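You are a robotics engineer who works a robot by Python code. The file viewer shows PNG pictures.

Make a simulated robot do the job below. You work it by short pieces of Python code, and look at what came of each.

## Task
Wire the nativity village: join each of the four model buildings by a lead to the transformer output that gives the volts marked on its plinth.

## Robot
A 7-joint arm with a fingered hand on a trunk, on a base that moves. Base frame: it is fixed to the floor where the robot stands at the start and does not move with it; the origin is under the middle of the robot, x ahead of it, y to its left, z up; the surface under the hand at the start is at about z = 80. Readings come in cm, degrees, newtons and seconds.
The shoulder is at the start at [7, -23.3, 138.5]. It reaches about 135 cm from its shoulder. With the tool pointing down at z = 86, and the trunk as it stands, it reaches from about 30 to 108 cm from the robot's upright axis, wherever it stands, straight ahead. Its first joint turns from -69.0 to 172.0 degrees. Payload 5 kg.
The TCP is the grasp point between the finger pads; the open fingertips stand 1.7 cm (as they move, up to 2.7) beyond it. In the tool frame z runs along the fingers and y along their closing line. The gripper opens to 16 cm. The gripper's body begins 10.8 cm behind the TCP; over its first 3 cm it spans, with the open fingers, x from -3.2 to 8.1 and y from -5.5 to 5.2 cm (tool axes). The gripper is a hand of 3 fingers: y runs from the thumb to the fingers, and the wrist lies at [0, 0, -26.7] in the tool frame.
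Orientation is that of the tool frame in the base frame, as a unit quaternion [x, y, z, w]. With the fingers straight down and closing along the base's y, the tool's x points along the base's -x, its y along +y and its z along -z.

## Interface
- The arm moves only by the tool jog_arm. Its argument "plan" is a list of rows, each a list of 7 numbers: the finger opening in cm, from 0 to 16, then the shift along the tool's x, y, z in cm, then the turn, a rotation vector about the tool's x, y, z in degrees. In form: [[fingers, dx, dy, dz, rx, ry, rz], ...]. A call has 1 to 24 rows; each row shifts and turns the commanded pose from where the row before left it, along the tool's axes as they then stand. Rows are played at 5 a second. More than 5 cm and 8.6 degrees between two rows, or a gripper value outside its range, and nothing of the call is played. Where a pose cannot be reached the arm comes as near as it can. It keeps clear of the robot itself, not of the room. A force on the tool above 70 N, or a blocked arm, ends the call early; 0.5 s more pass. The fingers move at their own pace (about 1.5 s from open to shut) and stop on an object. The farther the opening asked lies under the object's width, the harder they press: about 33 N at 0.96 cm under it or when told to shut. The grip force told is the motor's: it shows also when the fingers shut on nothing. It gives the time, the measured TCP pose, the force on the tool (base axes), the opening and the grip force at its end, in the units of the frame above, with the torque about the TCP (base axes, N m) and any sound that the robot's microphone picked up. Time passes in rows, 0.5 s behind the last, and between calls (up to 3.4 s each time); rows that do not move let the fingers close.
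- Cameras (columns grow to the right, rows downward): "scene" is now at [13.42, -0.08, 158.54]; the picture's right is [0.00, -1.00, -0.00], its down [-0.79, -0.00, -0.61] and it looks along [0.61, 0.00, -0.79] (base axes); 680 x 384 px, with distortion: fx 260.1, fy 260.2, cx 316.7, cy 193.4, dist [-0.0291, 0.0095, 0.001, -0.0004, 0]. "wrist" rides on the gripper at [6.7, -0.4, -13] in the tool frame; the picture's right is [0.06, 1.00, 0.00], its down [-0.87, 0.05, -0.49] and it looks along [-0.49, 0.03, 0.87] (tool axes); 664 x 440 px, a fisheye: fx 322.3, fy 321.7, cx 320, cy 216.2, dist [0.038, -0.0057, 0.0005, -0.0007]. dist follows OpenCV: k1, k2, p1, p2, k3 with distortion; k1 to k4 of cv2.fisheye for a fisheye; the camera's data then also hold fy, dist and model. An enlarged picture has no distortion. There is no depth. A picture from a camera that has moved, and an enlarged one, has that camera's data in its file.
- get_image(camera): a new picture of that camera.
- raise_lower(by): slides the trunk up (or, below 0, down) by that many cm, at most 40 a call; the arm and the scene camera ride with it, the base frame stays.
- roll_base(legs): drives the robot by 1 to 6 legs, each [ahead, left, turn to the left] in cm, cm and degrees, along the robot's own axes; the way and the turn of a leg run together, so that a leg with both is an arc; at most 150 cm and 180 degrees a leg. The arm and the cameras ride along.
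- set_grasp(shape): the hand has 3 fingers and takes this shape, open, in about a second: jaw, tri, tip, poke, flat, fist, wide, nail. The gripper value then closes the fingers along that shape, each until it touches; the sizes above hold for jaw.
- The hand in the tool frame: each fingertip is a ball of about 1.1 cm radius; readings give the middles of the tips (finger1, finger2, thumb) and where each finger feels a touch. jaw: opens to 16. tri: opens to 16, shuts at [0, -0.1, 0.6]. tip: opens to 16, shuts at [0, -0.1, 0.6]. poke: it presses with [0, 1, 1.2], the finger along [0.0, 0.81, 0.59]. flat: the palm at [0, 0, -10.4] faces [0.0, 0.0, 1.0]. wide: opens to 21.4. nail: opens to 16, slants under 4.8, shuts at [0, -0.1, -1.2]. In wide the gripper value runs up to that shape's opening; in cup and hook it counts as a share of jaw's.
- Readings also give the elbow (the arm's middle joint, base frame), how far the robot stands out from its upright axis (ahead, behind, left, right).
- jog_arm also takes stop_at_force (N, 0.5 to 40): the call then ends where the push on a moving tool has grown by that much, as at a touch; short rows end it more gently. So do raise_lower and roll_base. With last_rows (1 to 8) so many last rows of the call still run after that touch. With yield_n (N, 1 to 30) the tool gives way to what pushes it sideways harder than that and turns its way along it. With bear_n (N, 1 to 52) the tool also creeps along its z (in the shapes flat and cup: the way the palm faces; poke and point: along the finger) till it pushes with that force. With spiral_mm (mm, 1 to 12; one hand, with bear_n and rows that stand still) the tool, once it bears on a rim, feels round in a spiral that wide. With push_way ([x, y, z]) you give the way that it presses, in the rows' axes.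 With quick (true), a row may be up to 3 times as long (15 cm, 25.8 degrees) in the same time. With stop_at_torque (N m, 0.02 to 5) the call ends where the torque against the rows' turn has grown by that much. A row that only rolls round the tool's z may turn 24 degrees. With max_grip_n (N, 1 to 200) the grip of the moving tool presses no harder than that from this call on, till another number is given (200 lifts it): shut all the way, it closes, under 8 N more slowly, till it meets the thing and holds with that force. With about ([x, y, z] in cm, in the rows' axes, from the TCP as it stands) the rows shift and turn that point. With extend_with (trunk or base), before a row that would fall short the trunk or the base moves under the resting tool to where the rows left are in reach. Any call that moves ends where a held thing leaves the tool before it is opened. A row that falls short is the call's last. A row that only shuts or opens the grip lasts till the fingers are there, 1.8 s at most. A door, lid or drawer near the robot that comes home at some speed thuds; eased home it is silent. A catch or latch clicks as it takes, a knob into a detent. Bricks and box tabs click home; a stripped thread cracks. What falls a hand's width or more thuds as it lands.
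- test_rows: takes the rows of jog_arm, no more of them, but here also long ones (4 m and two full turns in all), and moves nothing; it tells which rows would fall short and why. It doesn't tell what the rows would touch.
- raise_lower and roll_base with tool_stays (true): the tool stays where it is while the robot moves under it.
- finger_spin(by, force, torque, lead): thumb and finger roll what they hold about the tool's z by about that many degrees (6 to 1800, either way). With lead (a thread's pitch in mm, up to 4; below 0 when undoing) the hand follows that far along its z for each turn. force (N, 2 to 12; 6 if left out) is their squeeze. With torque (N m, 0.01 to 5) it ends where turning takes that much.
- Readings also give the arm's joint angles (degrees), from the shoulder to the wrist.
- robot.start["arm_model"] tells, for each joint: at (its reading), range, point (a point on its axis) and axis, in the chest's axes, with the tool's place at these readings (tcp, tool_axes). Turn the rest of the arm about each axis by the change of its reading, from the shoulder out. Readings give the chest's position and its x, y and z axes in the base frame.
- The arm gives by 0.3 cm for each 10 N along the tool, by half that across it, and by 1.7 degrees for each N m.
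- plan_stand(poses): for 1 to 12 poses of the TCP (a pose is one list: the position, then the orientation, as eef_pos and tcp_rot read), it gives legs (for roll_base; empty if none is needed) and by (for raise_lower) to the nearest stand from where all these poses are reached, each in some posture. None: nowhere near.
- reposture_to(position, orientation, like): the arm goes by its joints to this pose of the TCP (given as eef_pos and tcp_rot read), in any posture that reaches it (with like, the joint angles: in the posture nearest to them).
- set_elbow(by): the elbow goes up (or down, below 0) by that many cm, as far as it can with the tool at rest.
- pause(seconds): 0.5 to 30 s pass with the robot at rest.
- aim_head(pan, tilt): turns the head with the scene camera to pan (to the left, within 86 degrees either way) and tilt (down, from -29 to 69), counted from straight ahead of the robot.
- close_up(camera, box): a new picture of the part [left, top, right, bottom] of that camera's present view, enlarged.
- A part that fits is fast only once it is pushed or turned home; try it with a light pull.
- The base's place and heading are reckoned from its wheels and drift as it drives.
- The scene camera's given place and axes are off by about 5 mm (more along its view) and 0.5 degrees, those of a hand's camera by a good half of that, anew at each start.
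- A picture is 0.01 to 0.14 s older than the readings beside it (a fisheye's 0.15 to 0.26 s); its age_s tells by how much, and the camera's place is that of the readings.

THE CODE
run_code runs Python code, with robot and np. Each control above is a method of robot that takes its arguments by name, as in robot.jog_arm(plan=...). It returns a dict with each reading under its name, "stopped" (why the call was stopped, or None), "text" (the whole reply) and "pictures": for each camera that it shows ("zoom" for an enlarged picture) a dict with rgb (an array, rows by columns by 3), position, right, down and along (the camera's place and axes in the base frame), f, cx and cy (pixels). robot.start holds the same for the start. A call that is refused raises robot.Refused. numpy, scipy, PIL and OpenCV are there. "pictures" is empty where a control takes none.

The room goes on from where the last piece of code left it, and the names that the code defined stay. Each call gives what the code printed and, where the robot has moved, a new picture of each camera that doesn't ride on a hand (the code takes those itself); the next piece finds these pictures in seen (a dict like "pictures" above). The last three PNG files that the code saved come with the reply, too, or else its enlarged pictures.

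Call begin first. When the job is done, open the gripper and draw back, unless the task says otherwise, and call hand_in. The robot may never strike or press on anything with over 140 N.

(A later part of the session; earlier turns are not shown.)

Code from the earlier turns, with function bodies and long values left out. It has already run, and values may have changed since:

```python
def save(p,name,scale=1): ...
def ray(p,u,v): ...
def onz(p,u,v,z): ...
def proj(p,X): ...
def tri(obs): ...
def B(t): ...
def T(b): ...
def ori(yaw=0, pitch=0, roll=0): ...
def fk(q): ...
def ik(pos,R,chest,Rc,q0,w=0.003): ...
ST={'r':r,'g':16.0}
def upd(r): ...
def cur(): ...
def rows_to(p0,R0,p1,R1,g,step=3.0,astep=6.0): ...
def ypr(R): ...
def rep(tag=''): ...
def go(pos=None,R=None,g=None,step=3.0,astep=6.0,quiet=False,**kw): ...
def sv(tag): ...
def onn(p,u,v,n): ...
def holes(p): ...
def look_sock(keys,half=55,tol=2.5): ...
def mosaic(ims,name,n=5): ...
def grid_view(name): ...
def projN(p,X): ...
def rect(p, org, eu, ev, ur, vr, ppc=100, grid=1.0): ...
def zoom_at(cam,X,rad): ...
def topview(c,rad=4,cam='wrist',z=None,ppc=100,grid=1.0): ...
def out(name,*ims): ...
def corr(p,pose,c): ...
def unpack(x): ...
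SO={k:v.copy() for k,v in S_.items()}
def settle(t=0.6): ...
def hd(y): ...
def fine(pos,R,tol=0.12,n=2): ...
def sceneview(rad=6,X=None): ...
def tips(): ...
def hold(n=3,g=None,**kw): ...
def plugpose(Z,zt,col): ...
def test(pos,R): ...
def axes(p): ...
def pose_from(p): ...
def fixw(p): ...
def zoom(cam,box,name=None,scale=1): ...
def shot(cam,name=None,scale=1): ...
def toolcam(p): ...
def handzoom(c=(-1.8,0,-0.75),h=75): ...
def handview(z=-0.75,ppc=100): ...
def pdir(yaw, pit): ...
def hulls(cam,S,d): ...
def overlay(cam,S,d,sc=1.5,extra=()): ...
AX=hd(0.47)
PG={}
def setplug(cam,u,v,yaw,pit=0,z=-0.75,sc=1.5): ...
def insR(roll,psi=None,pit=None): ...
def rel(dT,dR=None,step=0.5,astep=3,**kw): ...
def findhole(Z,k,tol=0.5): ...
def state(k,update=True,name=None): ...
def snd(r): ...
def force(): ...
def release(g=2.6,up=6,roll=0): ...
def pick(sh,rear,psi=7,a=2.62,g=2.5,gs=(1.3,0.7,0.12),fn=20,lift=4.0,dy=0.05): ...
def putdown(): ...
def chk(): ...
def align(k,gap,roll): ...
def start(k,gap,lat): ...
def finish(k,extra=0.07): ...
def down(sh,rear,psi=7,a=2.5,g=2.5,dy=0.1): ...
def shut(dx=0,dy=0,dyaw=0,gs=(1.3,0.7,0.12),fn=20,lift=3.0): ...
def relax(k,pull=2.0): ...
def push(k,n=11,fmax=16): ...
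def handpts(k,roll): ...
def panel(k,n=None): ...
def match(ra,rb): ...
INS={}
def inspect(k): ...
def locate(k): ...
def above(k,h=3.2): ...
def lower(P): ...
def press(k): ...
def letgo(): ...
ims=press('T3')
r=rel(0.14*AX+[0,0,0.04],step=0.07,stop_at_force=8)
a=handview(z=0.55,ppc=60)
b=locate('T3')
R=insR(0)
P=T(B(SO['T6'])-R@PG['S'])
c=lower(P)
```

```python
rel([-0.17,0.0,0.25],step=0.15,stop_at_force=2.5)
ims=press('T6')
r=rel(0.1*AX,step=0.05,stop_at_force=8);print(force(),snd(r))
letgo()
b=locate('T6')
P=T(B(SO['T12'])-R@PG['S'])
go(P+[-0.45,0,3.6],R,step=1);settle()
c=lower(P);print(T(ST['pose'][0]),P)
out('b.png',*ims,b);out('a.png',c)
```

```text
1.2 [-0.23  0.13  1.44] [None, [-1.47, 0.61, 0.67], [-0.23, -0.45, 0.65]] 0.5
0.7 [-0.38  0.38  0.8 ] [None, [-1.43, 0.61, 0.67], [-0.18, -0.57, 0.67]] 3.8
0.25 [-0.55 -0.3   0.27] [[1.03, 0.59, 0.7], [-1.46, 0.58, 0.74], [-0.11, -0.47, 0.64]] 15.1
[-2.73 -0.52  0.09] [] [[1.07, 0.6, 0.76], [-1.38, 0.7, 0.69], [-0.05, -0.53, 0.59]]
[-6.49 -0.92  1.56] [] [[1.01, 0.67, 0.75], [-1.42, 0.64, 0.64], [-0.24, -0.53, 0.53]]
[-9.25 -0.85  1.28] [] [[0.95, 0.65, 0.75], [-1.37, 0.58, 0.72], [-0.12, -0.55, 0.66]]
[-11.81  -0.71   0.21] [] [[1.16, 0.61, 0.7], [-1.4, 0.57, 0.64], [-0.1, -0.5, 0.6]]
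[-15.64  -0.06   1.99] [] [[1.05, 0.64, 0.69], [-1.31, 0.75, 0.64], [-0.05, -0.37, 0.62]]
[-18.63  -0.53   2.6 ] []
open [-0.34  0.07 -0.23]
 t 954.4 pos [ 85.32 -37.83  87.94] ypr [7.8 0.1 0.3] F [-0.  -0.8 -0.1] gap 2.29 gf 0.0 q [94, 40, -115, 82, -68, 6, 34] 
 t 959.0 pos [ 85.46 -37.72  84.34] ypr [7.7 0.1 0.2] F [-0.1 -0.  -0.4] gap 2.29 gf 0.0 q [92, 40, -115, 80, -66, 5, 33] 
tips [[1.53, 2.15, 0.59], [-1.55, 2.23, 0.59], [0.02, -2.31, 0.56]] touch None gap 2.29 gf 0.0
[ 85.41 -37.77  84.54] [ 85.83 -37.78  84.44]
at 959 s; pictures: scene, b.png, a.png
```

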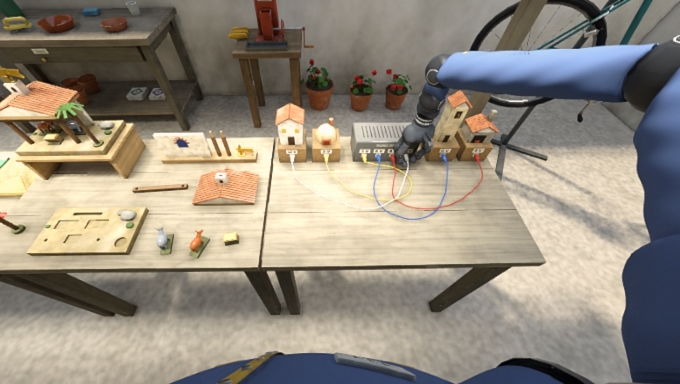

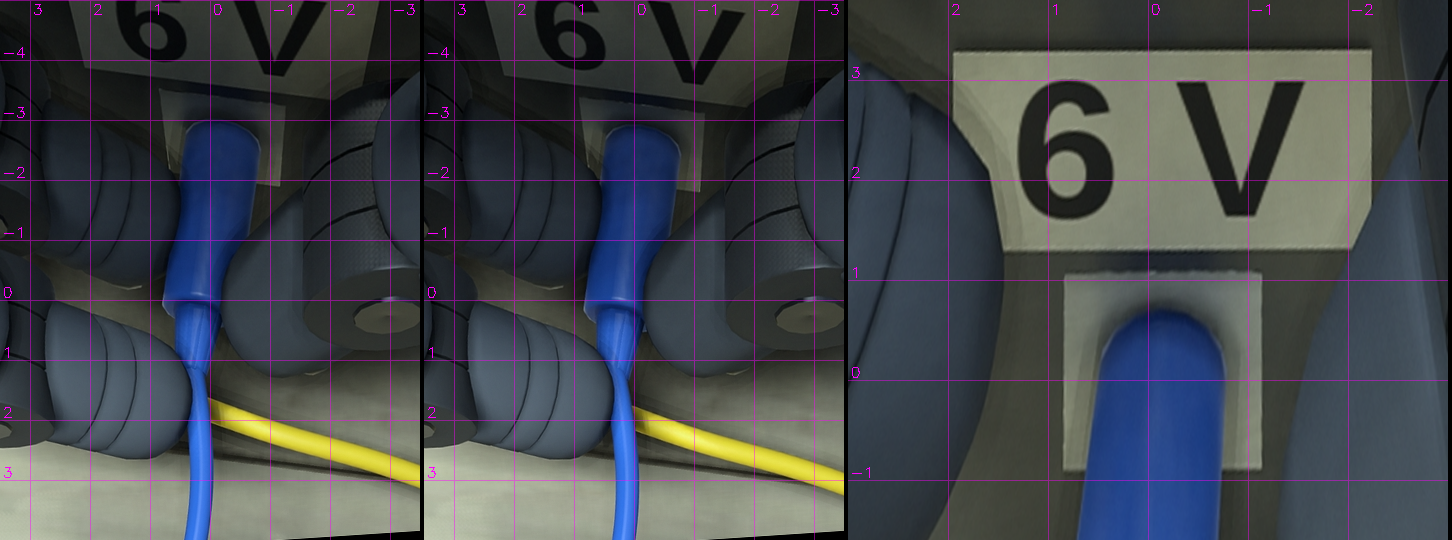

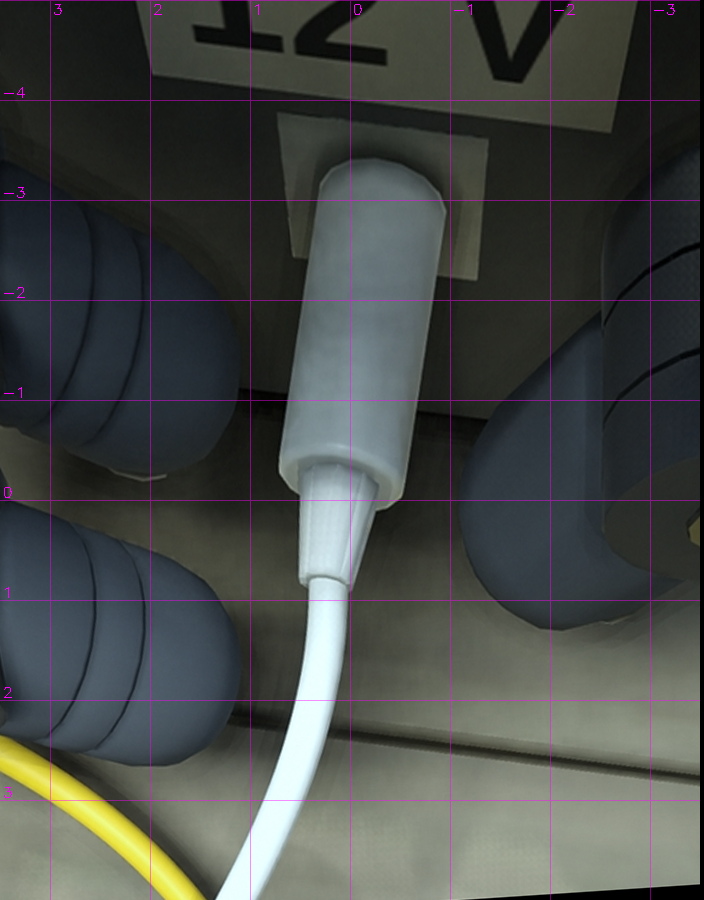

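```python
rel([0.2,-0.04,0.08],step=0.15,stop_at_force=2.5)
ims=press('T12')
r=rel(0.08*AX,step=0.04,stop_at_force=8);print(force(),snd(r))
letgo()
rel([-8,0,8],step=1.5)
go((76,-45,97),ori(90),quiet=True)
for l,ks in((-64,['B9']),(-51,['B6']),(-36,['T12']),(-30,['T9']),(-25,['T6']),(-19,['T3']),(-5,['B3']),(8,['B12'])):
    go((79,l+6,96),ori(90),quiet=True);settle()
    for k in ks: inspect(k)
rep()
mosaic([INS[k] for k in('B12','B3','T3','T6','T9','T12','B6','B9')],'a.png',4)
```

```text
1.2 [ 0.1  -0.17  0.21] None 0.1
0.7 [-0.29  0.17  0.61] [None, [-1.33, 0.6, 0.67], [-0.13, -0.55, 0.72]] 1.7
0.25 [-0.09 -0.66 -0.2 ] [[0.79, 0.71, 0.56], [-1.43, 0.61, 0.73], [-0.23, -0.36, 0.58]] 14.8
[-2.9  -0.01  0.06] [] [[0.78, 0.73, 0.62], [-1.41, 0.7, 0.78], [-0.15, -0.38, 0.58]]
[-7.39 -0.1   0.98] [] [[0.77, 0.68, 0.58], [-1.38, 0.69, 0.66], [-0.11, -0.4, 0.61]]
[-10.37   0.35   3.08] [] [[0.78, 0.7, 0.6], [-1.37, 0.69, 0.57], [-0.22, -0.37, 0.51]]
[-16.63   0.14   3.1 ] [] [[0.82, 0.68, 0.59], [-1.44, 0.76, 0.54], [-0.14, -0.39, 0.56]]
[-19.28  -0.65   2.19] []
open [-0.06  0.07 -0.26]
 t 1007.5 pos [79.3  14.   96.07] ypr [89.6  0.3  0.3] F [-0.4 -0.1  0.5] gap 2.12 gf 0.0 q [99, 2, -113, 81, -68, 13, -10]
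at 1007 s; pictures: scene, a.png
```

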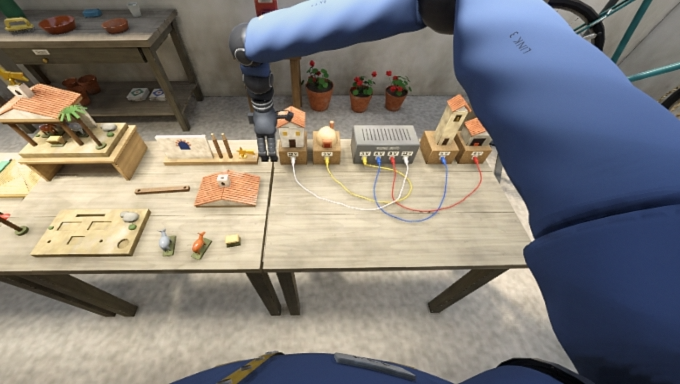

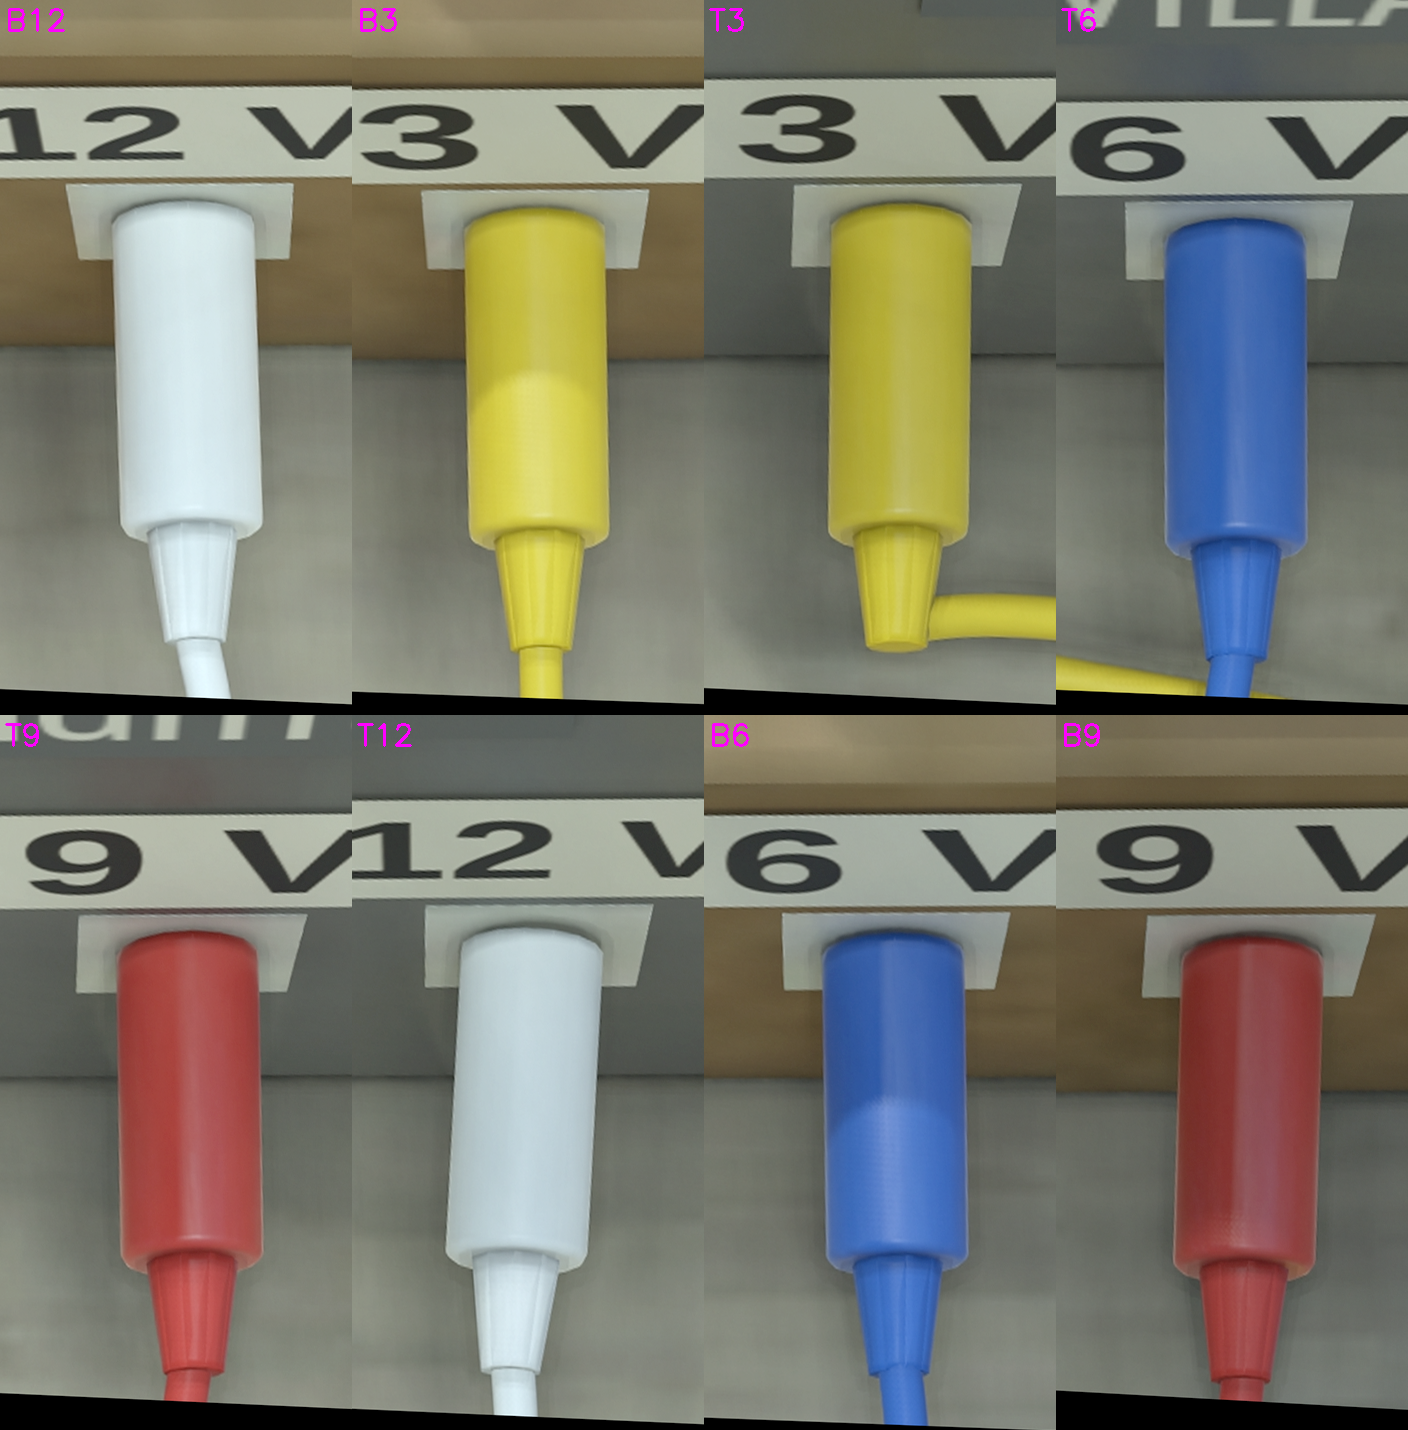

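```python
go((62,14,110),ori(45),quiet=True)
go((55,16,114),ori(0),g=16)
settle(5)
Zf=zoom('scene',[265,85,515,235],'a.png',2)
print(ST['r']['finger_gap'],snd(ST['r']))
```

```text
t 1012.4 pos [ 55.31  15.73 113.81] ypr [0.  0.  0.1] F [-0.6 -0.1 -0.4] gap 15.91 gf 0.2 q [116, 4, -104, 115, -69, 18, 110] 
15.91 []
at 1017 s; pictures: scene, a.png
```

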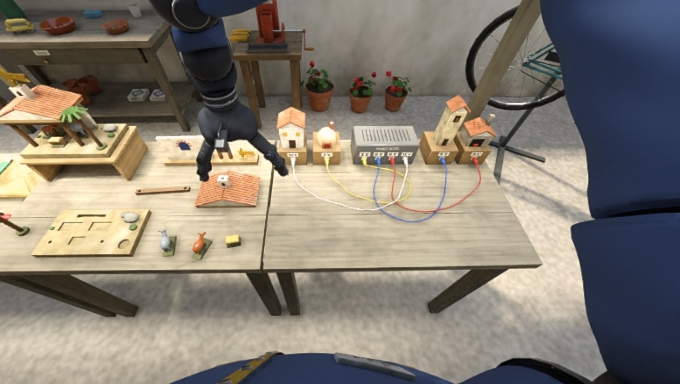

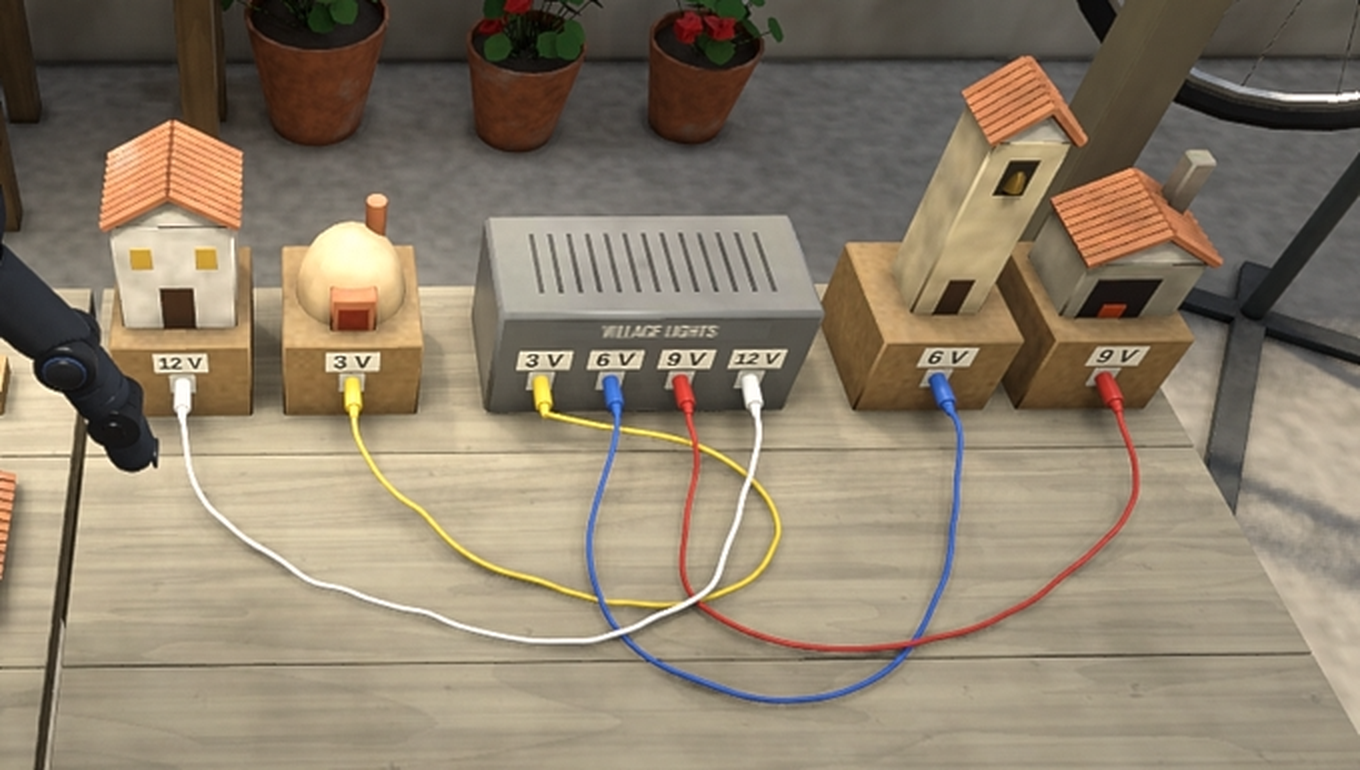

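Request:
hand_in()

```text
Handed in.
```

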